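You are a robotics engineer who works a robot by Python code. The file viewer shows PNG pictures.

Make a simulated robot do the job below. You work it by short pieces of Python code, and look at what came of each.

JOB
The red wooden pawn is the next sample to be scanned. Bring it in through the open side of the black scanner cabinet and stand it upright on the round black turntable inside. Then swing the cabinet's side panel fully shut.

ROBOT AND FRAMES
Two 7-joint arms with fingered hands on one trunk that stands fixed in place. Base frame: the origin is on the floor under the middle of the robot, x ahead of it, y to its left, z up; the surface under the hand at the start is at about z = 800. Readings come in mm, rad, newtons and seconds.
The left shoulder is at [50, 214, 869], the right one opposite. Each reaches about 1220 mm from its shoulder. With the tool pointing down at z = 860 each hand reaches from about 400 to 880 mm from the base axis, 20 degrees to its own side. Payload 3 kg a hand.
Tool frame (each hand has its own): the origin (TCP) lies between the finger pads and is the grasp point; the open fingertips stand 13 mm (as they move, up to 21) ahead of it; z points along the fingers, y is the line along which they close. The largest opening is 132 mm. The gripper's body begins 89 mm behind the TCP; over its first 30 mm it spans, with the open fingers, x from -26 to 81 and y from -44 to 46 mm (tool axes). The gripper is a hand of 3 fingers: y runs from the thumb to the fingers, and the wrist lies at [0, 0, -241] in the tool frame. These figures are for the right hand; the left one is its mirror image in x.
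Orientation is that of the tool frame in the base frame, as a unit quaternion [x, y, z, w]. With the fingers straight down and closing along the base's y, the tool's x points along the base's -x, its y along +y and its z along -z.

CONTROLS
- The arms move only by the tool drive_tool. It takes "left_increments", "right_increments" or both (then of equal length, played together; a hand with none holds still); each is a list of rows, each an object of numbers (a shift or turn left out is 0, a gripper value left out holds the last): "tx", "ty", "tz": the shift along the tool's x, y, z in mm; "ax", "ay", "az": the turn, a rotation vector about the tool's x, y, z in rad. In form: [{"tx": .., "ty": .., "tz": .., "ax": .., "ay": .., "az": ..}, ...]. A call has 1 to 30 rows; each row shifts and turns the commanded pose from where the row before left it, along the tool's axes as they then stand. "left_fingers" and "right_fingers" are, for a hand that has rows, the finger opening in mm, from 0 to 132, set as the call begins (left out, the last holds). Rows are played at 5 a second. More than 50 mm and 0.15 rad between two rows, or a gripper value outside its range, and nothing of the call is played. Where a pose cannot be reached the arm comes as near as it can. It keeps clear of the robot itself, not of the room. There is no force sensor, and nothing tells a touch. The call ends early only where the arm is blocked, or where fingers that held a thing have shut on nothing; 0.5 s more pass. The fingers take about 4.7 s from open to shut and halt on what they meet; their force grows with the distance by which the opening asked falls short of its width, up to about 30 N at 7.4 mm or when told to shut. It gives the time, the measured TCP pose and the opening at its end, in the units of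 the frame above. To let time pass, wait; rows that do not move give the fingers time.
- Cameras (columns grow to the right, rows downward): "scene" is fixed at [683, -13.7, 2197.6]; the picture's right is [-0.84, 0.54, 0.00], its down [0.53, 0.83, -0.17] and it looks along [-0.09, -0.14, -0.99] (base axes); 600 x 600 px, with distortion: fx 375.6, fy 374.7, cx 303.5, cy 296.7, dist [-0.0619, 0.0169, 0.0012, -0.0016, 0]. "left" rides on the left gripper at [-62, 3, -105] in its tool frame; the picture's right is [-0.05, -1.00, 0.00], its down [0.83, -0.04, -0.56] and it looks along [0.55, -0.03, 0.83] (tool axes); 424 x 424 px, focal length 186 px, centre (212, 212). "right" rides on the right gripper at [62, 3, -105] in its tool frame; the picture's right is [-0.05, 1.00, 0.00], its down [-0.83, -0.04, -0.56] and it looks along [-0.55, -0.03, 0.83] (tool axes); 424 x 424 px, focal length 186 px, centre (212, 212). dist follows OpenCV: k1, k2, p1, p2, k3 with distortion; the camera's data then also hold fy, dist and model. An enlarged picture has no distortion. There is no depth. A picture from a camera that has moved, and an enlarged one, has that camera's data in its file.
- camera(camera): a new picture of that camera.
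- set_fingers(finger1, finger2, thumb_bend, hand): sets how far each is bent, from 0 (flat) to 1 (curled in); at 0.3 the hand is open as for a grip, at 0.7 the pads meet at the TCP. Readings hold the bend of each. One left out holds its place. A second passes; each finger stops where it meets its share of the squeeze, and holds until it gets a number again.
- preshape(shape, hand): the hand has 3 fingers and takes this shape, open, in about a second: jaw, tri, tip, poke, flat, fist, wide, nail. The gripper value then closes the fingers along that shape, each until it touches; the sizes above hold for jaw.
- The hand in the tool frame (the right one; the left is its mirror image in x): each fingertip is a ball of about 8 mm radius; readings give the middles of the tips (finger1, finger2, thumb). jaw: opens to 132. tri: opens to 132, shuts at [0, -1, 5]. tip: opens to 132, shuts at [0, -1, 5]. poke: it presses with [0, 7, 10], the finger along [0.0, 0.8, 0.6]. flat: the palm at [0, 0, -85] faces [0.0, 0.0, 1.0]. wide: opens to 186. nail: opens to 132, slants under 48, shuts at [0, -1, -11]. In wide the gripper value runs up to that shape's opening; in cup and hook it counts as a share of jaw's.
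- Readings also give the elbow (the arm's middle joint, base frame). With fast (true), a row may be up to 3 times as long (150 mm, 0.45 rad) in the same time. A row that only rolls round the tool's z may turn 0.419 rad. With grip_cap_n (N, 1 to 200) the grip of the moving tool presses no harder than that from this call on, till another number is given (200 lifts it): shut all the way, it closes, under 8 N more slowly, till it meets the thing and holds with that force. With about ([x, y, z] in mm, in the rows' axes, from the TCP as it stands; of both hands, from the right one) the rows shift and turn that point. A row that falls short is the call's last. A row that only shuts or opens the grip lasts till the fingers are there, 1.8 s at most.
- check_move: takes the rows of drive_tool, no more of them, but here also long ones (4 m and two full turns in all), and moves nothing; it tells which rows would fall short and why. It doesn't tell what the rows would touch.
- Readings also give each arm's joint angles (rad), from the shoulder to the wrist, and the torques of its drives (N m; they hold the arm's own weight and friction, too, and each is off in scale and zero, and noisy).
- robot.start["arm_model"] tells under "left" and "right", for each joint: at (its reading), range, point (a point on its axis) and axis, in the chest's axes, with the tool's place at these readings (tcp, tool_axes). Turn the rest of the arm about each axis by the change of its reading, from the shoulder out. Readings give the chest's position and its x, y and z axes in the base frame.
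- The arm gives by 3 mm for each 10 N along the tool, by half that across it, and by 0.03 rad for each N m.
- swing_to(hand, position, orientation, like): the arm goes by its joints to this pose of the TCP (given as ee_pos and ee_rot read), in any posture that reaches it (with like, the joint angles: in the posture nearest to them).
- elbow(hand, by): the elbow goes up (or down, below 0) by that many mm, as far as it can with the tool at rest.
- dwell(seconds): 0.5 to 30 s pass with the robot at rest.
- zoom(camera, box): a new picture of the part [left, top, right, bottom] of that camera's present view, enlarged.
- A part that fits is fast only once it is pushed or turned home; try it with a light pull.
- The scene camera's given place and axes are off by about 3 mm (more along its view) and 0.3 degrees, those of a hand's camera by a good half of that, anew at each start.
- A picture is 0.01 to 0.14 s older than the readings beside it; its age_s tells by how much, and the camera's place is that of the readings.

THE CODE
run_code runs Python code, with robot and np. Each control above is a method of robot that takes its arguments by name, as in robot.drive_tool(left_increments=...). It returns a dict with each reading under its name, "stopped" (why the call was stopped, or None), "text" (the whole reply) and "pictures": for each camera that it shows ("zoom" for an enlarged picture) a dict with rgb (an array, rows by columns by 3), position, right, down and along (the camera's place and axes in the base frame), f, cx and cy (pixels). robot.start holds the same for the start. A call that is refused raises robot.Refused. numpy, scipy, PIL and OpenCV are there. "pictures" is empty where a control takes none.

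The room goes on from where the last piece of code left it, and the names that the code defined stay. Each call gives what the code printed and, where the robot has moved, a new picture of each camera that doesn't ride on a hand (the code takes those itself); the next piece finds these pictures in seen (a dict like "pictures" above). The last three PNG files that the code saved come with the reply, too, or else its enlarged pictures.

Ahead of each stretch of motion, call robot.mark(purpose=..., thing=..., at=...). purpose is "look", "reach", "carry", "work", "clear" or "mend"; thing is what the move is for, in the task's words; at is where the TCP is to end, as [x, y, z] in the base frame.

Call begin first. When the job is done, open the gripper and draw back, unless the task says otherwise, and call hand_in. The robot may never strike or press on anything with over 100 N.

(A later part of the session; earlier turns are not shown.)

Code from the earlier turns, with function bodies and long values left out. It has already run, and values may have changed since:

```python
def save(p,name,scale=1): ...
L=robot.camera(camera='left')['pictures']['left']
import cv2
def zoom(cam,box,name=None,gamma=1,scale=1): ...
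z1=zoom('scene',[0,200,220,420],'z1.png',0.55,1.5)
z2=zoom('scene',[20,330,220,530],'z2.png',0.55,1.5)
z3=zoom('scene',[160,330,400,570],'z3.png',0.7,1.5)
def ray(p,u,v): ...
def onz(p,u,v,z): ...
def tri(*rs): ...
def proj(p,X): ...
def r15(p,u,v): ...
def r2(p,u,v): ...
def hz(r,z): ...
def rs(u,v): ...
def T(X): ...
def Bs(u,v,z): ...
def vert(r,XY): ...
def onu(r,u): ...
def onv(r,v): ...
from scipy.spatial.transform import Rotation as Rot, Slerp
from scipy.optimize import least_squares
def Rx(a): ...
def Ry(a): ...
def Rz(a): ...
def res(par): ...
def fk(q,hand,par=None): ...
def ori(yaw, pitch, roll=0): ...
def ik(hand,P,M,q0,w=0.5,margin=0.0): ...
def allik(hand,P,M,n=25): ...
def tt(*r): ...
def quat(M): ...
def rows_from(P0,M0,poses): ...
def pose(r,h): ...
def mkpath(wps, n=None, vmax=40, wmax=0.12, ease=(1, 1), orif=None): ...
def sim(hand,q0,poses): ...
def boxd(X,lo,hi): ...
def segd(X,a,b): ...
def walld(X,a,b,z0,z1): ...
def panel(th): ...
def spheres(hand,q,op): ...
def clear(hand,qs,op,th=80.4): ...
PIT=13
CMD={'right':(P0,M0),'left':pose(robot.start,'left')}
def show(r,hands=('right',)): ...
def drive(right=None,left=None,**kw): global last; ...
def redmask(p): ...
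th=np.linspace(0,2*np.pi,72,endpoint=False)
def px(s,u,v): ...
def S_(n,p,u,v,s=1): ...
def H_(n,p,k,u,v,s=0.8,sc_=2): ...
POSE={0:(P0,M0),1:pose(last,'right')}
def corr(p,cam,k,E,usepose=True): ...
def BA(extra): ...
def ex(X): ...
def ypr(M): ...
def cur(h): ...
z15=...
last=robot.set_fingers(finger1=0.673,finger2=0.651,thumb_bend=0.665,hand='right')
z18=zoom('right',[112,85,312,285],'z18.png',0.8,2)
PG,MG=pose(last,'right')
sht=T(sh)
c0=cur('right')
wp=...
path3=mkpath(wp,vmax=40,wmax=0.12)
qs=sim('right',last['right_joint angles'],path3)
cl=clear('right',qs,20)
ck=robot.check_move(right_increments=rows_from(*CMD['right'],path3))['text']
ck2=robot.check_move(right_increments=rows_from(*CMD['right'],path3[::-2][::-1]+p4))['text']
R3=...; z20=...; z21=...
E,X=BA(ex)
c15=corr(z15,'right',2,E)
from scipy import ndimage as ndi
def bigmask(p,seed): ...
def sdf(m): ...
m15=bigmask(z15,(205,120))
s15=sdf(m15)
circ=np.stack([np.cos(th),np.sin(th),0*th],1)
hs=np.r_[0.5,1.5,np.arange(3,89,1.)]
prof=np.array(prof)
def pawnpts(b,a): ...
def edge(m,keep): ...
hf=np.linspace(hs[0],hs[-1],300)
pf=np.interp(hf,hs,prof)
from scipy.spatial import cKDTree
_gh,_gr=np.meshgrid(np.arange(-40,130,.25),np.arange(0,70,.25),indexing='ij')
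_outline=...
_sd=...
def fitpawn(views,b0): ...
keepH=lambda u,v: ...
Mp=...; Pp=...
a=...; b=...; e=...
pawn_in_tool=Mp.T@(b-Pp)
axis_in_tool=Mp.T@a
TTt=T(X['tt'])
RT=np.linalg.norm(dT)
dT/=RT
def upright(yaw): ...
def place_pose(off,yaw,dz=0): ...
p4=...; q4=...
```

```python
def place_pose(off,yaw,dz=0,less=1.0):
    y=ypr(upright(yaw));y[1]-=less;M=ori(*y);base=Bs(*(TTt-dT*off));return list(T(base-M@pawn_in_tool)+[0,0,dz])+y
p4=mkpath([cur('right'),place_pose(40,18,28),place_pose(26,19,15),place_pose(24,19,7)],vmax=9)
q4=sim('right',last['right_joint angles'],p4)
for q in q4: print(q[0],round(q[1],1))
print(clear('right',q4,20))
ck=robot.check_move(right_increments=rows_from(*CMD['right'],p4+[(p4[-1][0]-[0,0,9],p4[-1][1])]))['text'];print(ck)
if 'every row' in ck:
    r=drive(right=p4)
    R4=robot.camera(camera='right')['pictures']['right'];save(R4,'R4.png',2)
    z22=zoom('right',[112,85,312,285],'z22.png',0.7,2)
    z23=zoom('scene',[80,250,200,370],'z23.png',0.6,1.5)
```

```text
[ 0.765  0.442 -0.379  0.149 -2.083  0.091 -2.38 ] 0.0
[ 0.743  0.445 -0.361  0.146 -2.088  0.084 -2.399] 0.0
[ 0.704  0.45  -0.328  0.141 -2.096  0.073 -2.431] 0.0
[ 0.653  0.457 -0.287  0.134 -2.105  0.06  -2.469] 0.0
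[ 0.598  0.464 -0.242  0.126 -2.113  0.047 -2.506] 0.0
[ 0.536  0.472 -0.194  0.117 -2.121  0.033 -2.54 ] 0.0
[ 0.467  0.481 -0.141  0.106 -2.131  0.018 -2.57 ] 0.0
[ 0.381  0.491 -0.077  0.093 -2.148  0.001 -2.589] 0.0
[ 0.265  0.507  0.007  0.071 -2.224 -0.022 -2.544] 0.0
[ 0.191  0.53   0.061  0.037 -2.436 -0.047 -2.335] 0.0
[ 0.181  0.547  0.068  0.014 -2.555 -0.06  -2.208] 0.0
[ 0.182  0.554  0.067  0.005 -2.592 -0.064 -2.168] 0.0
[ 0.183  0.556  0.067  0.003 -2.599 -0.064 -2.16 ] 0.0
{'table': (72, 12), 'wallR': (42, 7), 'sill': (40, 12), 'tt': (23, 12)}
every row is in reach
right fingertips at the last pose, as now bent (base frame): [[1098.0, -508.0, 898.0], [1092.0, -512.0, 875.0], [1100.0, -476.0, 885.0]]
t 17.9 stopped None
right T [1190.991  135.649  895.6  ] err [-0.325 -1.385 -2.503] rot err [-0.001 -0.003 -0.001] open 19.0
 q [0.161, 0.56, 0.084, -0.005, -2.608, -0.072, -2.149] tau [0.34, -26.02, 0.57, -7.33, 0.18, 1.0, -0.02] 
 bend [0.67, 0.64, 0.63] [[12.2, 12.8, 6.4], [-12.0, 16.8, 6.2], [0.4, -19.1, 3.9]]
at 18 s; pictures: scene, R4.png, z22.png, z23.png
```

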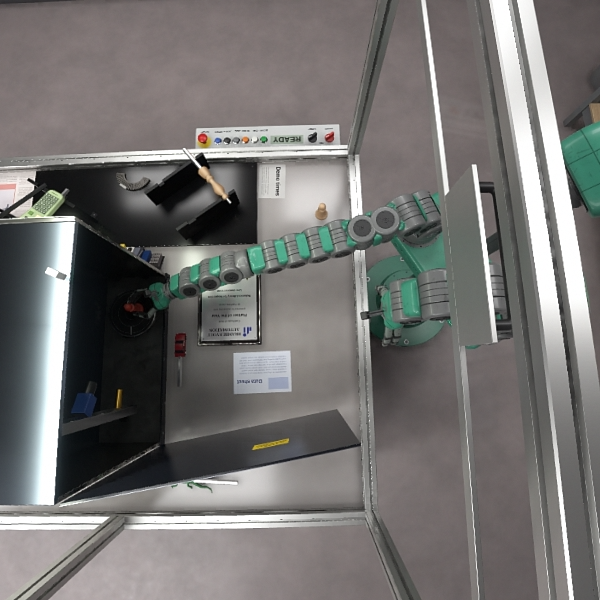

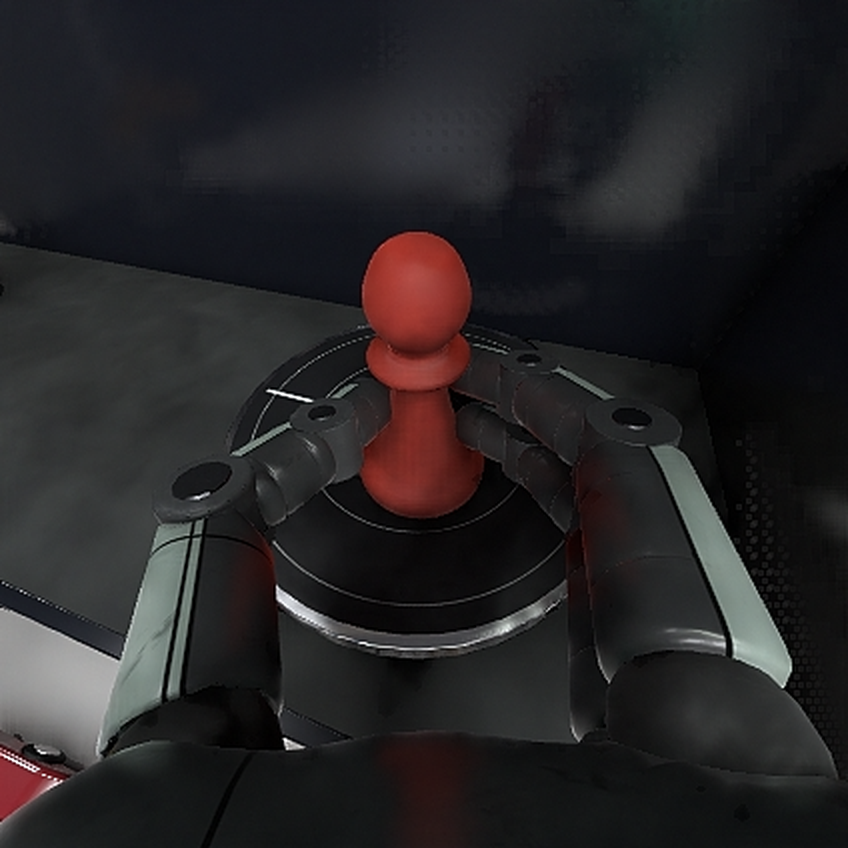

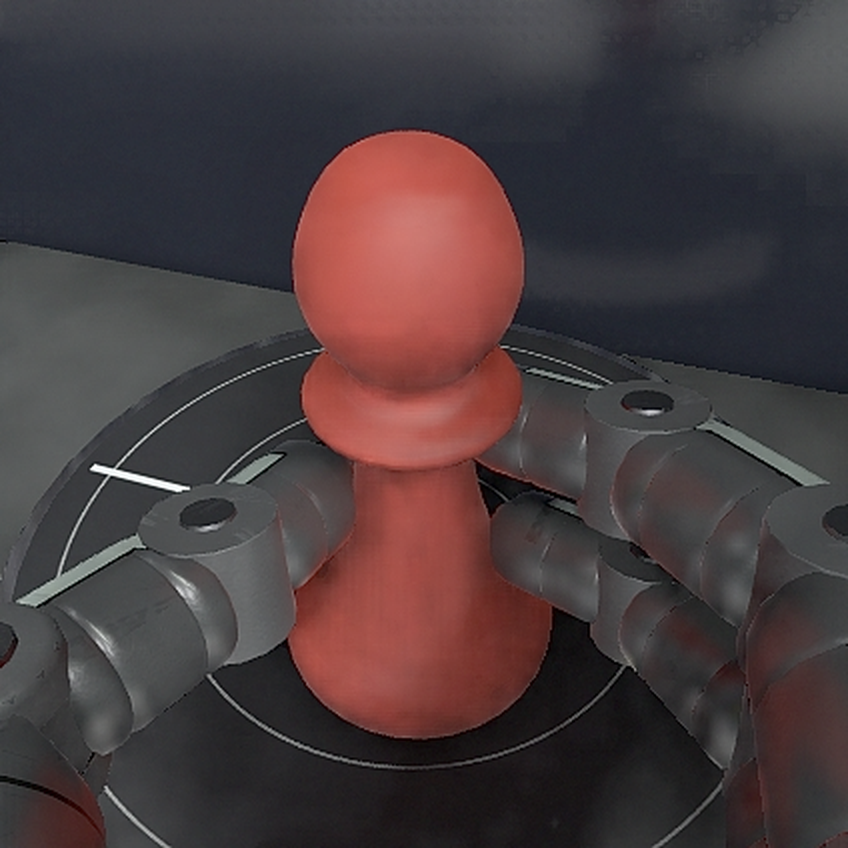

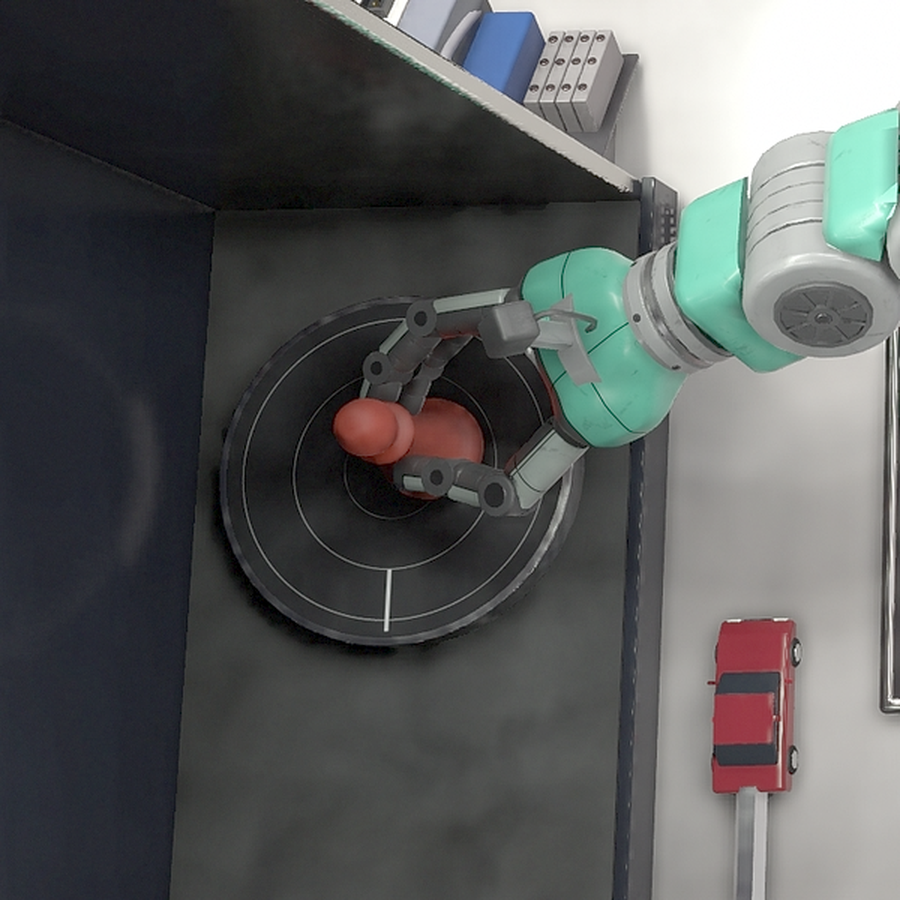

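```python
POSE[4]=pose(last,'right')
# ring radii from the scene picture
cs=corr(z21,'scene',None,E)
for pts in ([(243,472),(402,320),(547,467),(388,621)],[(293,470),(400,369),(497,467),(390,570)]):
    print([round(np.linalg.norm(hz(r15(cs,*p),852.8)-X['tt']),1) for p in pts])
z24=zoom('right',[100,130,320,350],None);c24=corr(z24,'right',None,E)
g=z24['rgb'].astype(float).mean(2);g=np.clip(ndi.gaussian_filter(g,0.8)-ndi.median_filter(g,7),0,25)
from scipy.optimize import minimize
t2=np.linspace(0,2*np.pi,500);cc=np.stack([np.cos(t2),np.sin(t2),0*t2],1)
x=np.zeros(3)
for sg in (4,2,0.7):
    gg=ndi.gaussian_filter(g,sg)
    def f(x):
        uv=proj(c24,np.r_[X['tt']+x+50*cc,X['tt']+x+75*cc]);return -ndi.map_coordinates(gg,[uv[:,1],uv[:,0]],order=1).mean()
    s=minimize(f,x,method='Nelder-Mead',options=dict(initial_simplex=x+np.r_[[[0,0,0]],np.eye(3)*sg/2]));x=s.x;print(T(X['tt']+x),s.fun)
print(tt(r2(corr(z22,'right',None,E),91,467),r2(corr(z20,'right',None,E),162,447)))
Pp,Mp=POSE[4]
b,a,e=fitpawn([(corr(z22,'right',None,E),edge(bigmask(z22,(205,120)),keepH),1)],Pp+Mp@pawn_in_tool);print(T(b),np.degrees(T(a)[:2]),e)
```

```text
[np.float64(75.4), np.float64(75.0), np.float64(75.8), np.float64(76.0)]
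[np.float64(50.6), np.float64(50.1), np.float64(50.9), np.float64(50.8)]
[1217.387  149.002  852.174] -3.521706304646418
[1217.172  148.791  853.027] -5.713429942370196
[1217.135  148.788  853.137] -9.765219153656428
(array([1218.202,  230.407,  851.601]), [0.2, 0.2])
[1195.733  140.665  858.222] [-1.141 -0.26 ] 0.07109617655717188
at 18 s; pictures: 084_zoom.png
```

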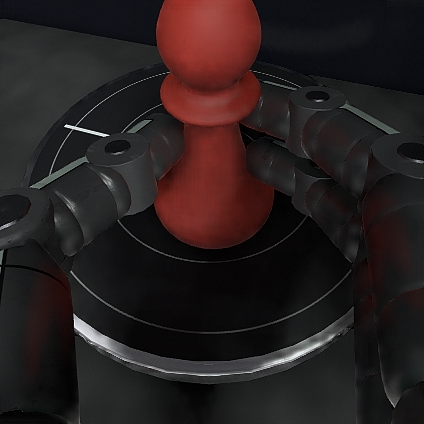

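```python
P,M=CMD['right']
r=drive(right=[(P-[0,0,d],M) for d in (2.5,5,6.5)])
z25=zoom('right',[112,85,312,285],'z25.png',0.7,2)
Pp,Mp=pose(last,'right')
b,a,e=fitpawn([(corr(z25,'right',None,E),edge(bigmask(z25,(205,120)),keepH),1)],Pp+Mp@pawn_in_tool);print(T(b),np.degrees(T(a)[:2]),e)
```

```text
t 19.0 stopped None
right T [1193.359  136.363  891.4  ] err [ 2.044 -0.67  -0.203] rot err [-0.004 -0.003 -0.001] open 19.0
 q [0.215, 0.557, 0.045, 0.007, -2.623, -0.058, -2.138] tau [1.04, -21.75, 0.85, -5.94, 0.19, 0.2, -0.1] 
 bend [0.67, 0.64, 0.63] [[12.2, 12.8, 6.4], [-12.0, 16.8, 6.2], [0.4, -19.1, 3.9]]
[1194.808  139.445  853.698] [-1.076 -0.536] 0.08521274389767051
at 19 s; pictures: scene, z25.png
```

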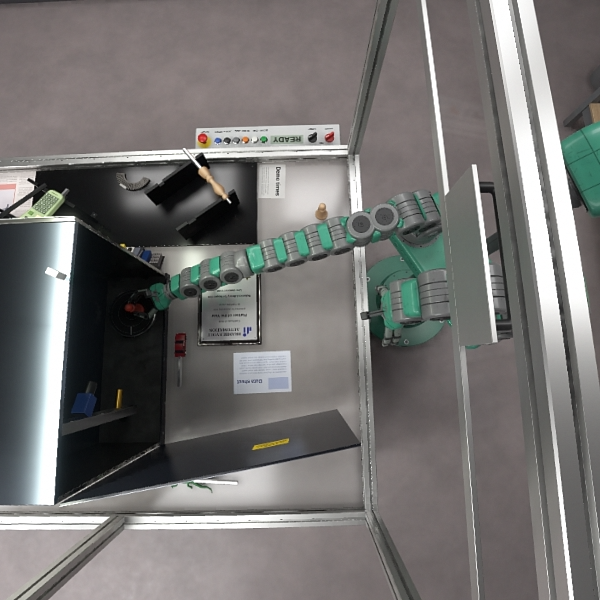

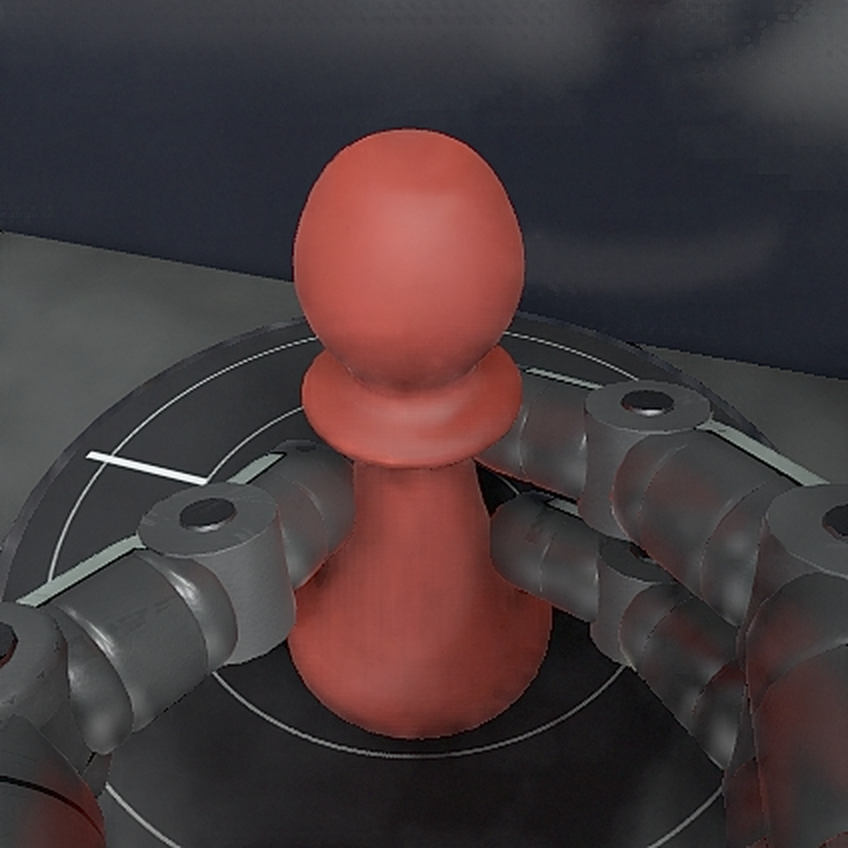

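```python
c2=corr(z2,'scene',None,E);c3=corr(z3,'scene',None,E);c1=corr(z1,'scene',None,E)
A_=T(hz(r15(c1,701,310),799.7));B_=T(hz(r15(c2,658,497),799.7));print(A_,B_)
print('top corners',T(onu(r15(c1,318,76),A_[0])),T(onu(r15(c1,328,100),A_[0])),T(onu(r15(c2,160,779),B_[0])),T(onu(r15(c2,176,770),B_[0])))
for z in (1395,1400,1405): print(z,T(hz(r15(c2,184,773),z)),T(hz(r15(c2,184,786),z)),T(hz(r15(c3,745,414),z)),T(hz(r15(c3,747,423),z)))
print(T(hz(r15(c3,658,288),836)))
c0=cur('right');zt_=T(CMD['right'][1][:,2])
w1=list(np.array(c0[:3])-55*zt_)+[15,c0[4],0]
path5=mkpath([c0,w1,[1020,75,960,6,15,0],[880,-80,1030,0,15,0]],vmax=30)
q5=sim('right',last['right_joint angles'],path5)
for q in q5: print(q[0],round(q[1],1))
print(clear('right',q5,56))
print('sweep',clear('right',[q5[-1]]*17,56,th=np.linspace(0,80,17)))
print(robot.check_move(right_increments=rows_from(*CMD['right'],path5))['text'])
```

```text
[1100.998   -3.685  799.7  ] [1099.808  620.927  799.7  ]
top corners [1100.998    4.426 1412.153] [1100.998   14.575 1401.453] [1099.808  613.678 1413.001] [1099.808  613.835 1402.069]
1395 [1100.456  617.655 1395.   ] [1099.961  623.25  1395.   ] [ 480.813  508.746 1395.   ] [ 479.937  513.588 1395.   ]
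1400 [1097.306  615.926 1400.   ] [1096.814  621.486 1400.   ] [ 481.512  507.693 1400.   ] [ 480.642  512.506 1400.   ]
1405 [1094.157  614.197 1405.   ] [1093.668  619.722 1405.   ] [ 482.212  506.641 1405.   ] [ 481.347  511.423 1405.   ]
[480.979 508.16  836.   ]
[ 0.302  0.534 -0.017  0.042 -2.595 -0.028 -2.165] 0.0
[ 0.423  0.501 -0.107  0.094 -2.581  0.014 -2.13 ] 0.0
[ 0.528  0.463 -0.193  0.148 -2.555  0.057 -2.056] 0.0
[ 0.598  0.423 -0.265  0.198 -2.517  0.092 -1.973] 0.0
[ 0.631  0.386 -0.319  0.24  -2.471  0.117 -1.89 ] 0.0
[ 0.643  0.35  -0.365  0.277 -2.427  0.134 -1.801] 0.0
[ 0.642  0.315 -0.405  0.311 -2.398  0.145 -1.698] 0.0
[ 0.633  0.283 -0.44   0.344 -2.405  0.15  -1.569] 0.0
[ 0.611  0.253 -0.463  0.377 -2.456  0.155 -1.418] 0.0
[ 0.574  0.227 -0.47   0.411 -2.527  0.163 -1.28 ] 0.0
[ 0.533  0.206 -0.465  0.445 -2.603  0.174 -1.17 ] 0.0
[ 0.496  0.188 -0.453  0.476 -2.675  0.188 -1.085] 0.0
[ 0.47   0.171 -0.438  0.505 -2.744  0.203 -1.021] 0.0
[ 0.456  0.155 -0.422  0.53  -2.813  0.219 -0.972] 0.0
[ 0.439  0.144 -0.364  0.551 -2.862  0.239 -1.029] 0.0
[ 0.385  0.14  -0.177  0.565 -2.862  0.267 -1.371] 0.9
[ 0.384  0.137 -0.166  0.568 -2.862  0.269 -1.392] 1.4
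{'table': (67, 0), 'wallR': (37, 2), 'sill': (35, 0), 'tt': (18, 0)}
sweep {'panel': (56, 4)}
right hand would fall short: row 16 (row 16: joint 5 at its end (1 is at the shoulder); short by 5.0 mm and 0.0 rad; another posture of the arm reaches the last pose)
right fingertips at the last pose, as now bent (base frame): [[715.0, -535.0, 1039.0], [708.0, -536.0, 1016.0], [728.0, -506.0, 1028.0]]
at 19 s; pictures: scene
```

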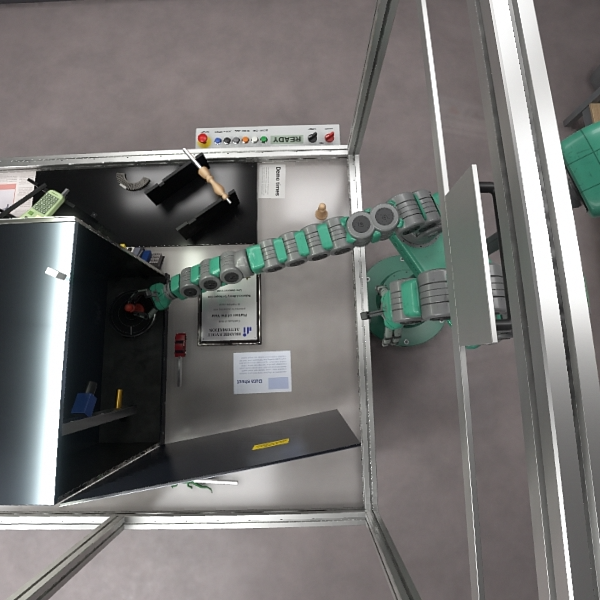

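```python
HG=np.array([1097,618.]);PL=626
w1=list(np.array(c0[:3])-55*zt_)+[14,c0[4],0]
path5=mkpath([c0,w1,[1020,75,965,0,14,0],[915,-85,1060,-18,12,0]],vmax=30)
q5=sim('right',last['right_joint angles'],path5);print(q5[-1],clear('right',q5,56))
print('sweep',clear('right',[q5[-1]]*17,56,th=np.linspace(0,80,17)))
pp=mkpath([[915,-85,1060,-18,12,0],[975,45,1070,-8,10,0],[1090,62,1075,0,10,0]])
print(sim('right',q5[-1][0],pp)[-1])
print(robot.check_move(right_increments=rows_from(*CMD['right'],path5+pp))['text'])
ck=robot.check_move(right_increments=rows_from(*CMD['right'],path5))['text'];print(ck)
if 'every row' in ck:
    robot.mark(purpose='clear',thing='red wooden pawn',at=[float(x) for x in path5[-1][0]])
    r=drive(right=[CMD['right']],right_fingers=52)
    z26=zoom('right',[112,85,312,285],'z26.png',0.7,2)
```

```text
(array([ 0.373,  0.17 , -0.312,  0.484, -2.019,  0.199, -1.796]), np.float64(3.440924089242942e-05), np.float64(9.75624410750989e-08)) {'table': (67, 0), 'wallR': (37, 2), 'sill': (35, 0), 'tt': (18, 0)}
sweep {'panel': (40, 4)}
(array([ 0.436,  0.311, -0.198,  0.273, -2.065,  0.138, -2.287]), np.float64(0.0005033669811252802), np.float64(1.6803396144826772e-06))
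every row is in reach
right fingertips at the last pose, as now bent (base frame): [[967.0, -521.0, 1084.0], [962.0, -522.0, 1061.0], [981.0, -492.0, 1073.0]]
every row is in reach
right fingertips at the last pose, as now bent (base frame): [[737.0, -556.0, 1070.0], [731.0, -556.0, 1046.0], [759.0, -533.0, 1058.0]]
t 20.3 stopped None
right T [1191.968  135.766  890.3  ] err [ 0.653 -1.267 -1.303] rot err [-0.005 -0.003  0.001] open 51.9
 q [0.218, 0.555, 0.044, 0.009, -2.621, -0.056, -2.142] tau [0.04, -23.6, -0.02, -6.33, 0.16, 0.76, -0.01] 
 bend [0.55, 0.54, 0.54] [[12.5, 33.0, 5.0], [-12.3, 34.7, 4.9], [0.1, -35.4, 4.3]]
at 20 s; pictures: scene, z26.png
```

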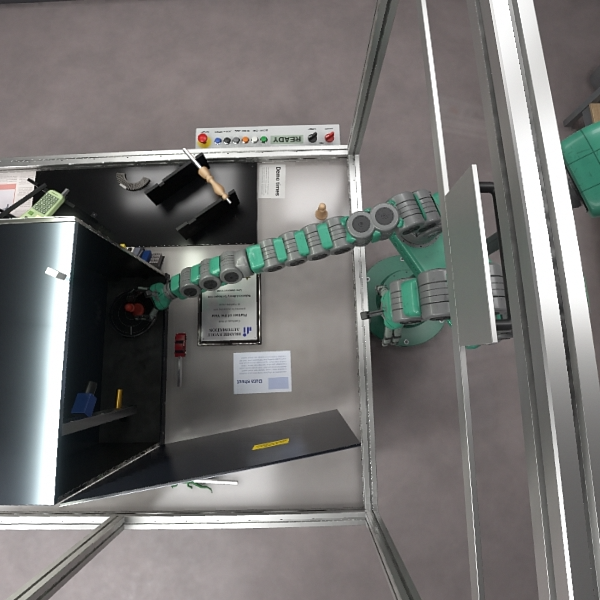

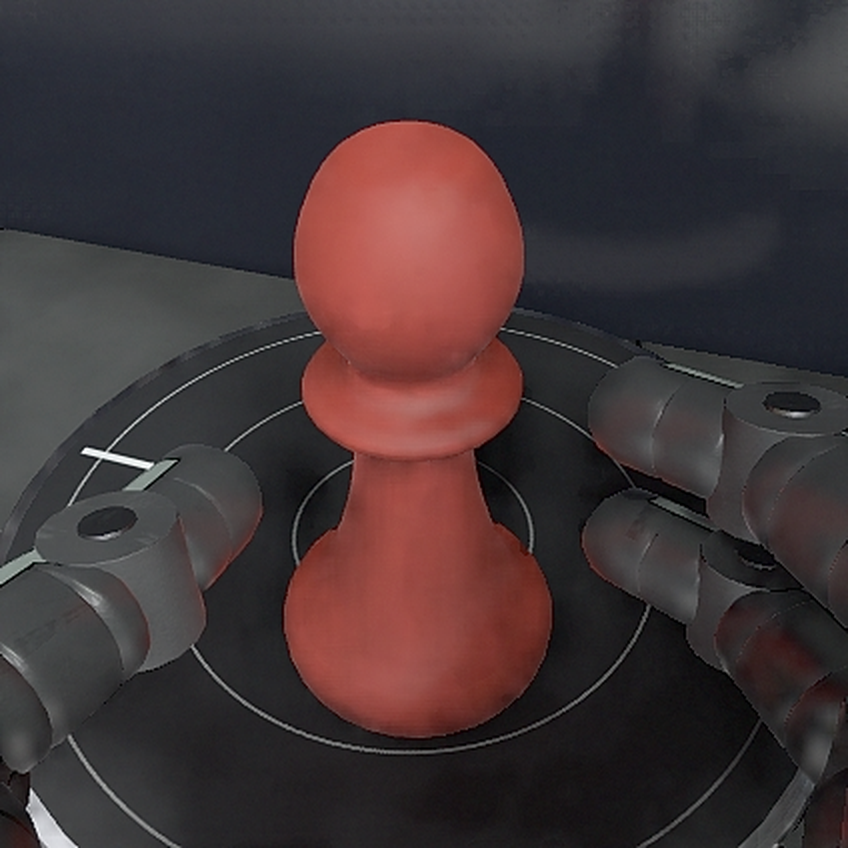

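```python
w1=list(np.array(c0[:3])-55*zt_)+[16,c0[4],-1]
path5=mkpath([c0,w1,[1020,75,965,0,14,0],[912,-100,1065,-18,12,0]],vmax=28)
print([T(p[0]).round() for p in path5[:5]])
ck=robot.check_move(right_increments=rows_from(*CMD['right'],path5))['text'];print(ck)
if 'every row' in ck:
    robot.mark(purpose='clear',thing='red wooden pawn',at=[float(x) for x in path5[-1][0]])
    r=drive(right=path5)
    z27=zoom('scene',[80,250,200,370],'z27.png',0.6,1.5)
    R5=robot.camera(camera='right')['pictures']['right'];save(R5,'R5.png',2)
```

```text
[array([1187.,  136.,  893.]), array([1175.,  132.,  896.]), array([1154.,  125.,  902.]), array([1130.,  117.,  910.]), array([1106.,  109.,  920.])]
every row is in reach
right fingertips at the last pose, as now bent (base frame): [[712.0, -581.0, 1075.0], [708.0, -578.0, 1051.0], [761.0, -534.0, 1063.0]]
t 25.1 stopped None
right T [ 911.935 -100.234 1063.9  ] err [-0.065 -0.234 -1.1  ] rot err [ 0. -0. -0.] open 52.4
 q [0.497, 0.152, -0.466, 0.476, -1.988, 0.141, -1.607] tau [-0.21, -14.55, 4.07, -2.99, -0.05, 0.81, -0.02] 
 bend [0.55, 0.54, 0.54] [[12.5, 33.0, 5.0], [-12.3, 34.7, 4.9], [0.1, -35.4, 4.3]]
at 25 s; pictures: scene, z27.png, R5.png
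```

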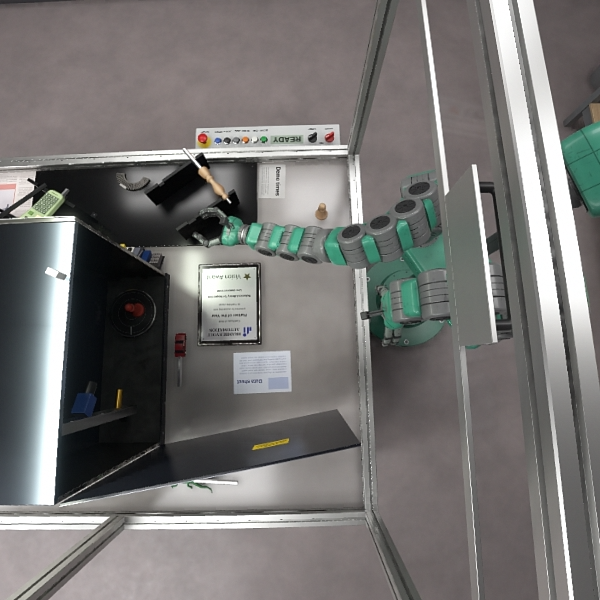

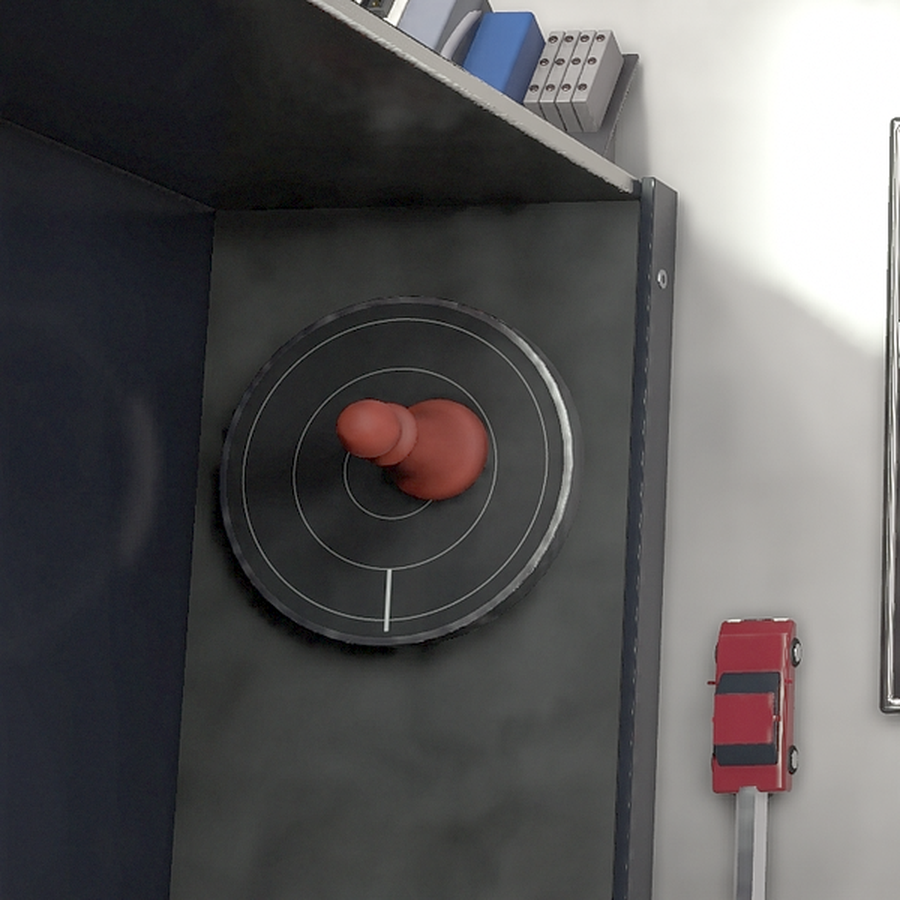

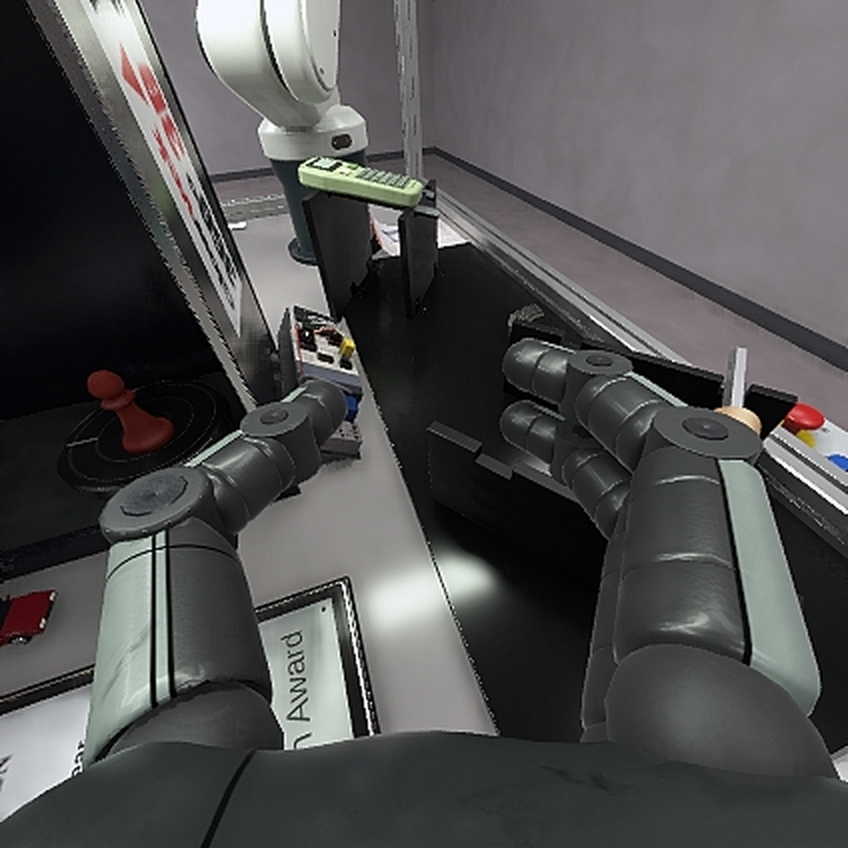

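```python
z28=zoom('right',[0,270,70,340],'z28.png',0.7,2)
z29=zoom('scene',[150,315,210,375],'z29.png',0.7,1.5)
def oriL(y,p,r=0): return ori(y,p,r+180)
PL0,ML0=CMD['left'];stL=list(T(PL0))+[7.4,90,0];print(np.linalg.norm(Rot.from_matrix(ML0.T@oriL(*stL[3:])).as_rotvec()))
RC=560;ZP=1080
def pushpose(thd,gap=0):
    t=np.radians(thd);c=HG+RC*np.array([-np.sin(t),-np.cos(t)])+(3+14+gap)*np.array([-np.cos(t),np.sin(t)])
    return [c[0],c[1],ZP,np.interp(thd,[15,80],[-20,-50]),np.interp(thd,[15,80],[15,20]),0]
path6=mkpath([stL,[385,440,1160,-18,62,0],[430,560,1110,-40,34,0],pushpose(80,38)],orif=oriL)
q6=sim('left',last['left_joint angles'],path6)
for q,p in zip(q6,path6): print(T(p[0]).round(),q[0],round(q[1],1))
print([clear('left',[q],max(0,132-5*i)).get('panel') for i,q in enumerate(q6)],clear('left',q6,132))
ths=np.linspace(80,16,17);arc=[(Bs(*pushpose(t)[:3]),oriL(*pushpose(t)[3:])) for t in ths]
q7=sim('left',q6[-1][0],arc)
for q in q7[::2]: print(q[0],round(q[1],1))
print(clear('left',q7,0,th=ths))
XR,rR=spheres('right',last['right_joint angles'],52)
print('arm-arm',min((np.linalg.norm(spheres('left',q[0],0)[0][:,None]-XR[None],axis=2)-rR[None]-rR[:,None]).min() for q in q7))
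print(robot.check_move(left_increments=rows_from(*CMD['left'],path6))['text'])
print(robot.check_move(left_increments=rows_from(*CMD['left'],path6[::-2][::-1]+arc))['text'])
```

```text
0.0020067778864273408
[ 376.  230. 1196.] [-0.509  0.045  0.01   0.3   -0.021  0.598  1.652] 0.0
[ 376.  250. 1194.] [-0.487  0.035  0.024  0.313 -0.049  0.578  1.587] 0.0
[ 377.  283. 1190.] [-0.447  0.021  0.052  0.334 -0.096  0.543  1.478] 0.0
[ 378.  322. 1184.] [-0.391  0.007  0.096  0.355 -0.15   0.503  1.344] 0.0
[ 379.  362. 1177.] [-0.326 -0.002  0.15   0.372 -0.2    0.465  1.198] 0.0
[ 382.  398. 1170.] [-0.261 -0.006  0.212  0.382 -0.243  0.435  1.045] 0.0
[ 384.  431. 1163.] [-0.203 -0.003  0.278  0.384 -0.272  0.415  0.886] 0.0
[ 387.  460. 1154.] [-0.16   0.006  0.345  0.377 -0.285  0.406  0.72 ] 0.0
[ 393.  488. 1145.] [-0.139  0.022  0.409  0.359 -0.275  0.411  0.544] 0.0
[ 400.  515. 1136.] [-0.142  0.044  0.463  0.329 -0.233  0.429  0.362] 0.0
[ 410.  537. 1126.] [-0.163  0.075  0.502  0.29  -0.15   0.46   0.181] 0.0
[ 422.  554. 1115.] [-0.186  0.117  0.523  0.247 -0.021  0.502  0.014] 0.0
[ 441.  564. 1105.] [-0.197  0.171  0.523  0.206  0.158  0.55  -0.124] 0.0
[ 478.  571. 1094.] [-0.178  0.245  0.485  0.165  0.418  0.601 -0.208] 0.0
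[ 510.  574. 1086.] [-0.14   0.302  0.438  0.136  0.631  0.632 -0.223] 0.0
[ 529.  575. 1081.] [-0.11   0.334  0.405  0.119  0.756  0.647 -0.215] 0.0
[ 536.  575. 1080.] [-0.098  0.345  0.394  0.114  0.798  0.652 -0.21 ] 0.0
[None, None, None, None, (105, 0), (80, 0), (60, 0), (47, 0), (43, 0), (46, 0), (54, 0), (60, 0), (54, 0), (26, 0), (18, 0), (17, 0), (18, 0)] {'side2': (37, 16), 'sash': (83, 0), 'panel': (-3, 16)}
[-0.196  0.305  0.441  0.15   0.671  0.614 -0.244] 0.0
[-0.329  0.212  0.524  0.245  0.442  0.485 -0.25 ] 0.0
[-0.395  0.16   0.559  0.32   0.36   0.363 -0.22 ] 0.0
[-0.49   0.138  0.575  0.365  0.373  0.262 -0.205] 0.0
[-0.647  0.134  0.586  0.373  0.443  0.185 -0.213] 0.0
[-0.855  0.148  0.592  0.344  0.553  0.137 -0.23 ] 0.0
[-1.061  0.189  0.574  0.283  0.713  0.124 -0.222] 0.0
[-1.145  0.271  0.492  0.211  0.916  0.138 -0.108] 0.0
[-1.008  0.368  0.313  0.139  1.016  0.14   0.196] 0.0
{'side2': (69, 0), 'panel': (-5, 16)}
arm-arm 31.998805053914765
every row is in reach
left fingertips at the last pose, as now bent (base frame): [[829.0, 222.0, 1090.0], [827.0, 230.0, 1068.0], [681.0, 203.0, 1079.0]]
every row is in reach
left fingertips at the last pose, as now bent (base frame): [[900.0, -362.0, 1092.0], [897.0, -357.0, 1069.0], [782.0, -452.0, 1080.0]]
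at 25 s; pictures: scene, z28.png, z29.png
```

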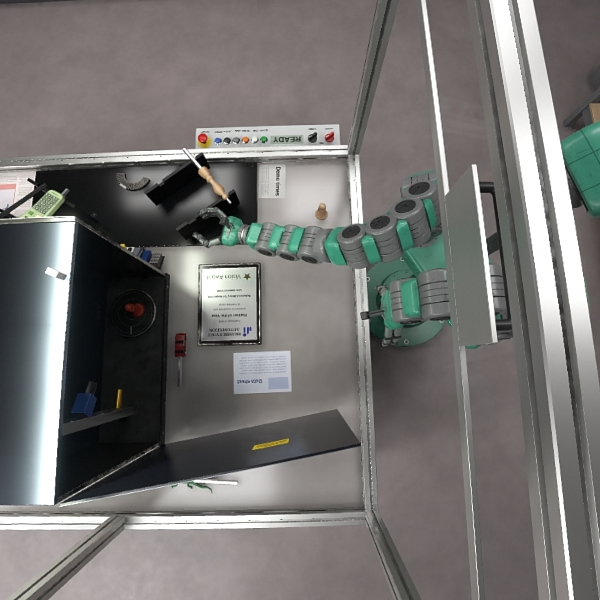

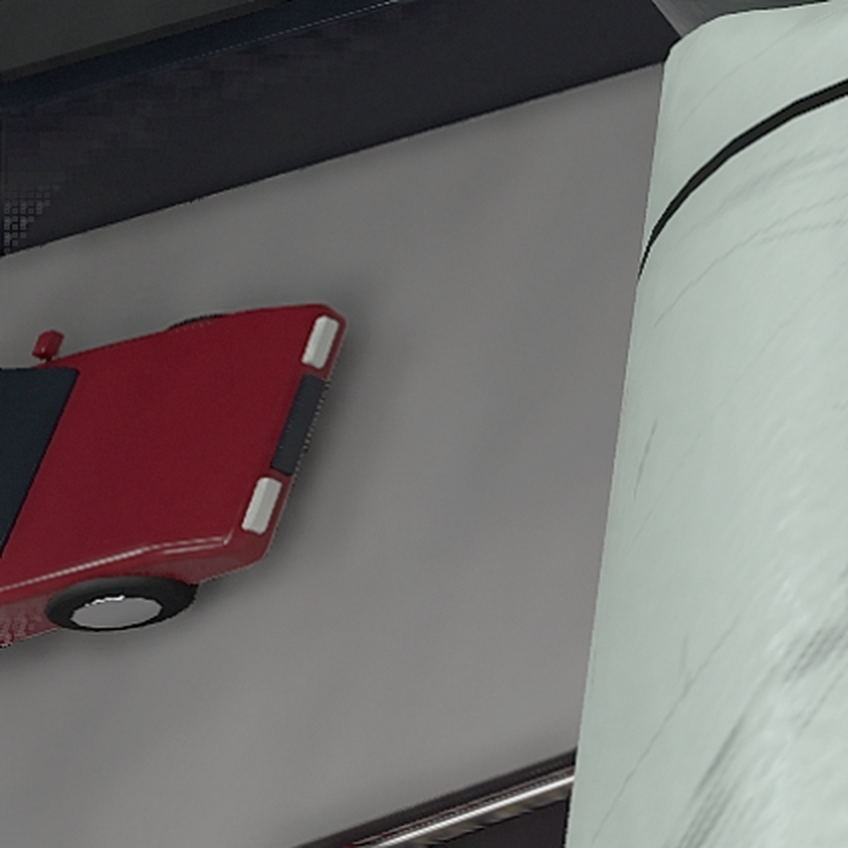

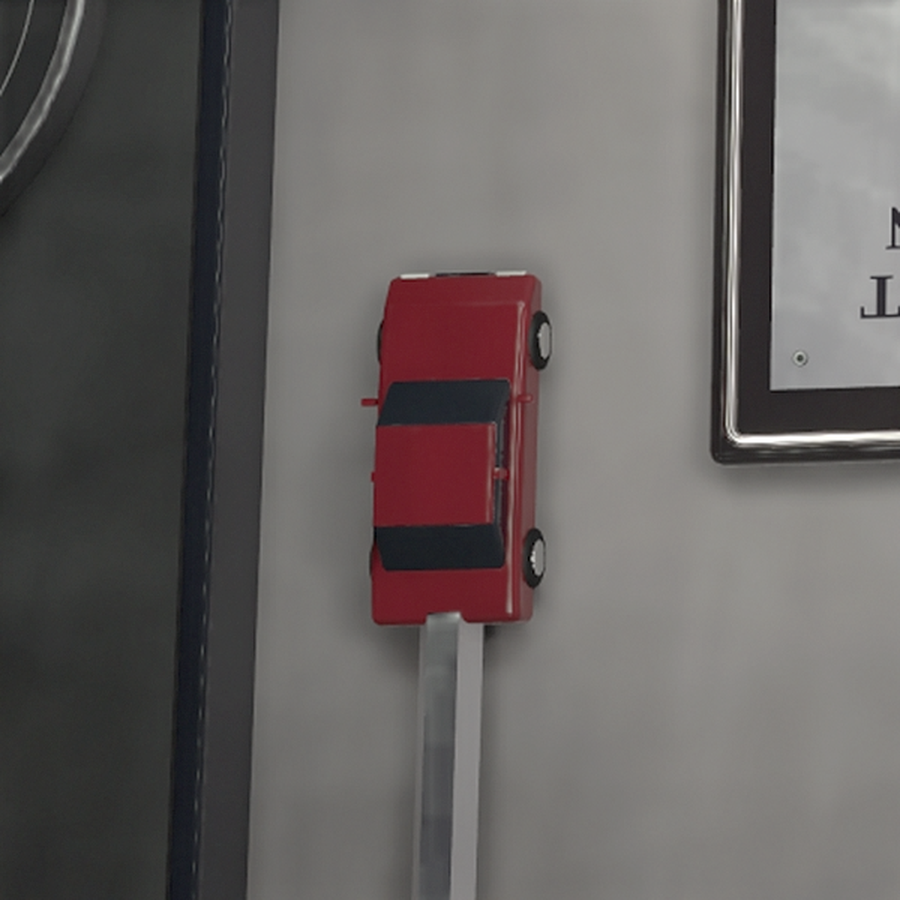

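```python
print('car roof',tt(r15(corr(z29,'scene',None,E),492,423),r2(corr(R3,'right',3,E),70,692)),tt(r15(corr(z29,'scene',None,E),490,524),r2(corr(R3,'right',3,E),22,676)))
RC=568
def pushpose(thd,gap=0):
    t=np.radians(thd);c=HG+RC*np.array([-np.sin(t),-np.cos(t)])+(3+15+gap)*np.array([-np.cos(t),np.sin(t)])
    return [c[0],c[1],ZP,np.interp(thd,[15,80],[-22,-44]),np.interp(thd,[15,80],[22,25]),0]
path6=mkpath([stL,[382,440,1160,-15,62,0],[430,580,1110,-34,32,0]],orif=oriL,n=18)
nxt=mkpath([[430,580,1110,-34,32,0],[505,572,1088,-40,26,0],pushpose(80,8)],orif=oriL,vmax=20)
q6=sim('left',last['left_joint angles'],path6+nxt)
print([clear('left',[q],max(0,132-5*i)).get('panel') for i,q in enumerate(q6)],clear('left',q6,40))
ck=robot.check_move(left_increments=rows_from(*CMD['left'],path6+nxt))['text'];print(ck)
if 'every row' in ck:
    robot.mark(purpose='reach',thing="cabinet's side panel",at=[float(x) for x in nxt[-1][0]])
    r=drive(left=path6,left_fingers=0)
    L1=robot.camera(camera='left')['pictures']['left'];save(L1,'L1.png',2)
    z30=zoom('scene',[250,330,490,570],'z30.png',0.7,1.5)
```

```text
car roof (array([1034.427,  262.517,  824.088]), [0.6, 0.6]) (array([1034.262,  287.598,  825.828]), [0.0, 0.0])
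[None, None, None, None, None, (117, 0), (98, 0), (80, 0), (66, 0), (57, 0), (51, 0), (49, 0), (52, 0), (57, 0), (65, 0), (63, 0), (62, 0), (62, 0), (59, 0), (52, 0), (42, 0), (33, 0), (28, 0), (21, 0), (9, 0), (2, 0), (1, 0)] {'side2': (82, 23), 'sash': (82, 0), 'panel': (-10, 26)}
every row is in reach
left fingertips at the last pose, as now bent (base frame): [[810.0, 205.0, 1090.0], [808.0, 215.0, 1068.0], [665.0, 172.0, 1079.0]]
t 29.2 stopped None
left T [ 429.518  579.96  1111.4  ] err [-0.482 -0.04   1.4  ] rot err [-0.002  0.001  0.004] open 30.2
 q [-0.274, 0.112, 0.599, 0.218, -0.065, 0.497, 0.01] tau [0.43, -10.94, -10.55, -1.86, 1.95, 0.07, 0.12] 
 bend [0.62, 0.62, 0.59] [[-12.3, 21.3, 5.1], [12.0, 21.0, 4.8], [0.5, -27.6, 5.3]]
at 30 s; pictures: scene, L1.png, z30.png
```

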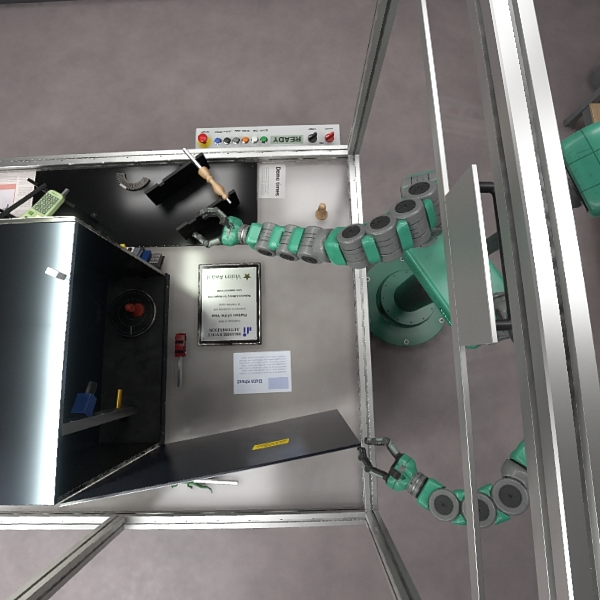

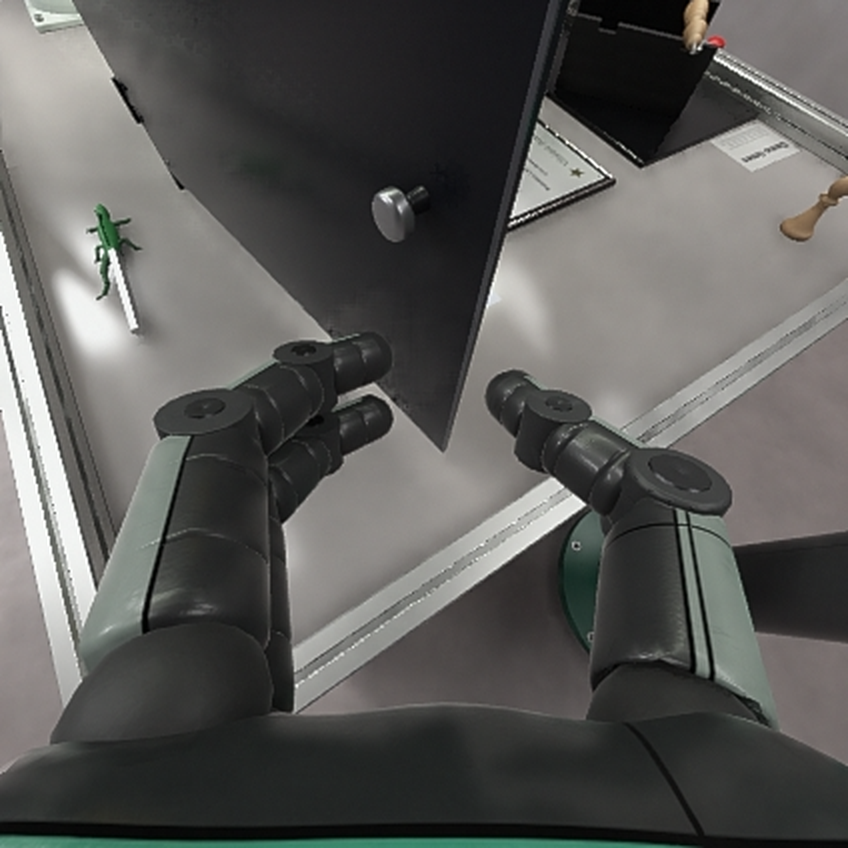

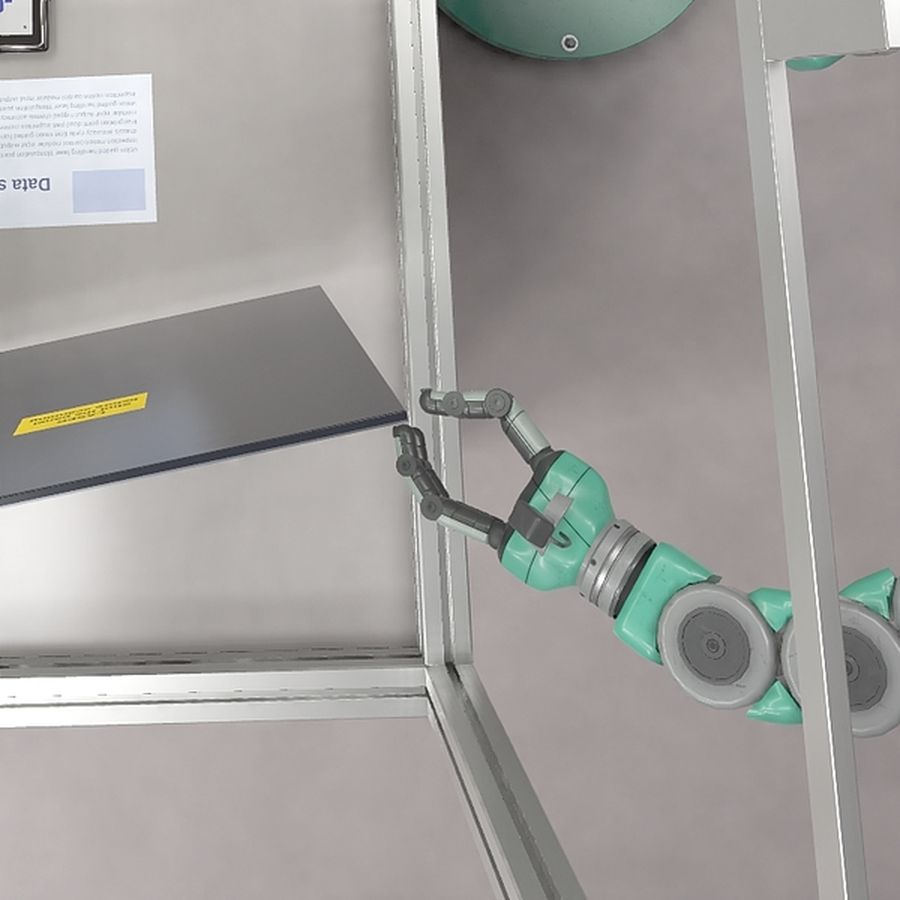

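```python
z31=zoom('left',[160,60,260,160],'z31.png',0.6,2)
def onpanel(r,thd,off=3):
    t=np.radians(thd);n=Bs(-np.cos(t),np.sin(t),0);p0=Bs(HG[0],HG[1],0)+off*n;o,d=r;Xp=T(o+d*((p0-o)@n)/(d@n))
    return Xp,float((Xp[:2]-HG)@[-np.sin(t),-np.cos(t)])
TH0=np.degrees(np.arctan2(1097-481,618-510));print(TH0)
print('root',onpanel(r2(L1,422,198),TH0));
for off in (25,30,35,40): print(off,onpanel(r2(L1,388,215),TH0,off))
print('corner',tt(r2(L1,447,451),r15(c3,658,288)),tt(r2(L1,447,451),r2(L,136,46)))
```

```text
80.05570573681408
root (array([ 522.897,  520.391, 1104.663]), 582.3339866668601)
25 (array([ 517.307,  541.747, 1107.45 ]), 584.152308698247)
30 (array([ 510.167,  545.571, 1113.425]), 590.5237812578251)
35 (array([ 503.028,  549.396, 1119.399]), 596.8952538174035)
40 (array([ 495.889,  553.221, 1125.374]), 603.2667263769816)
corner (array([480.438, 506.434, 842.683]), [1.4, 1.4]) (array([482.493, 505.002, 839.88 ]), [2.4, 2.4])
at 30 s; pictures: z31.png
```

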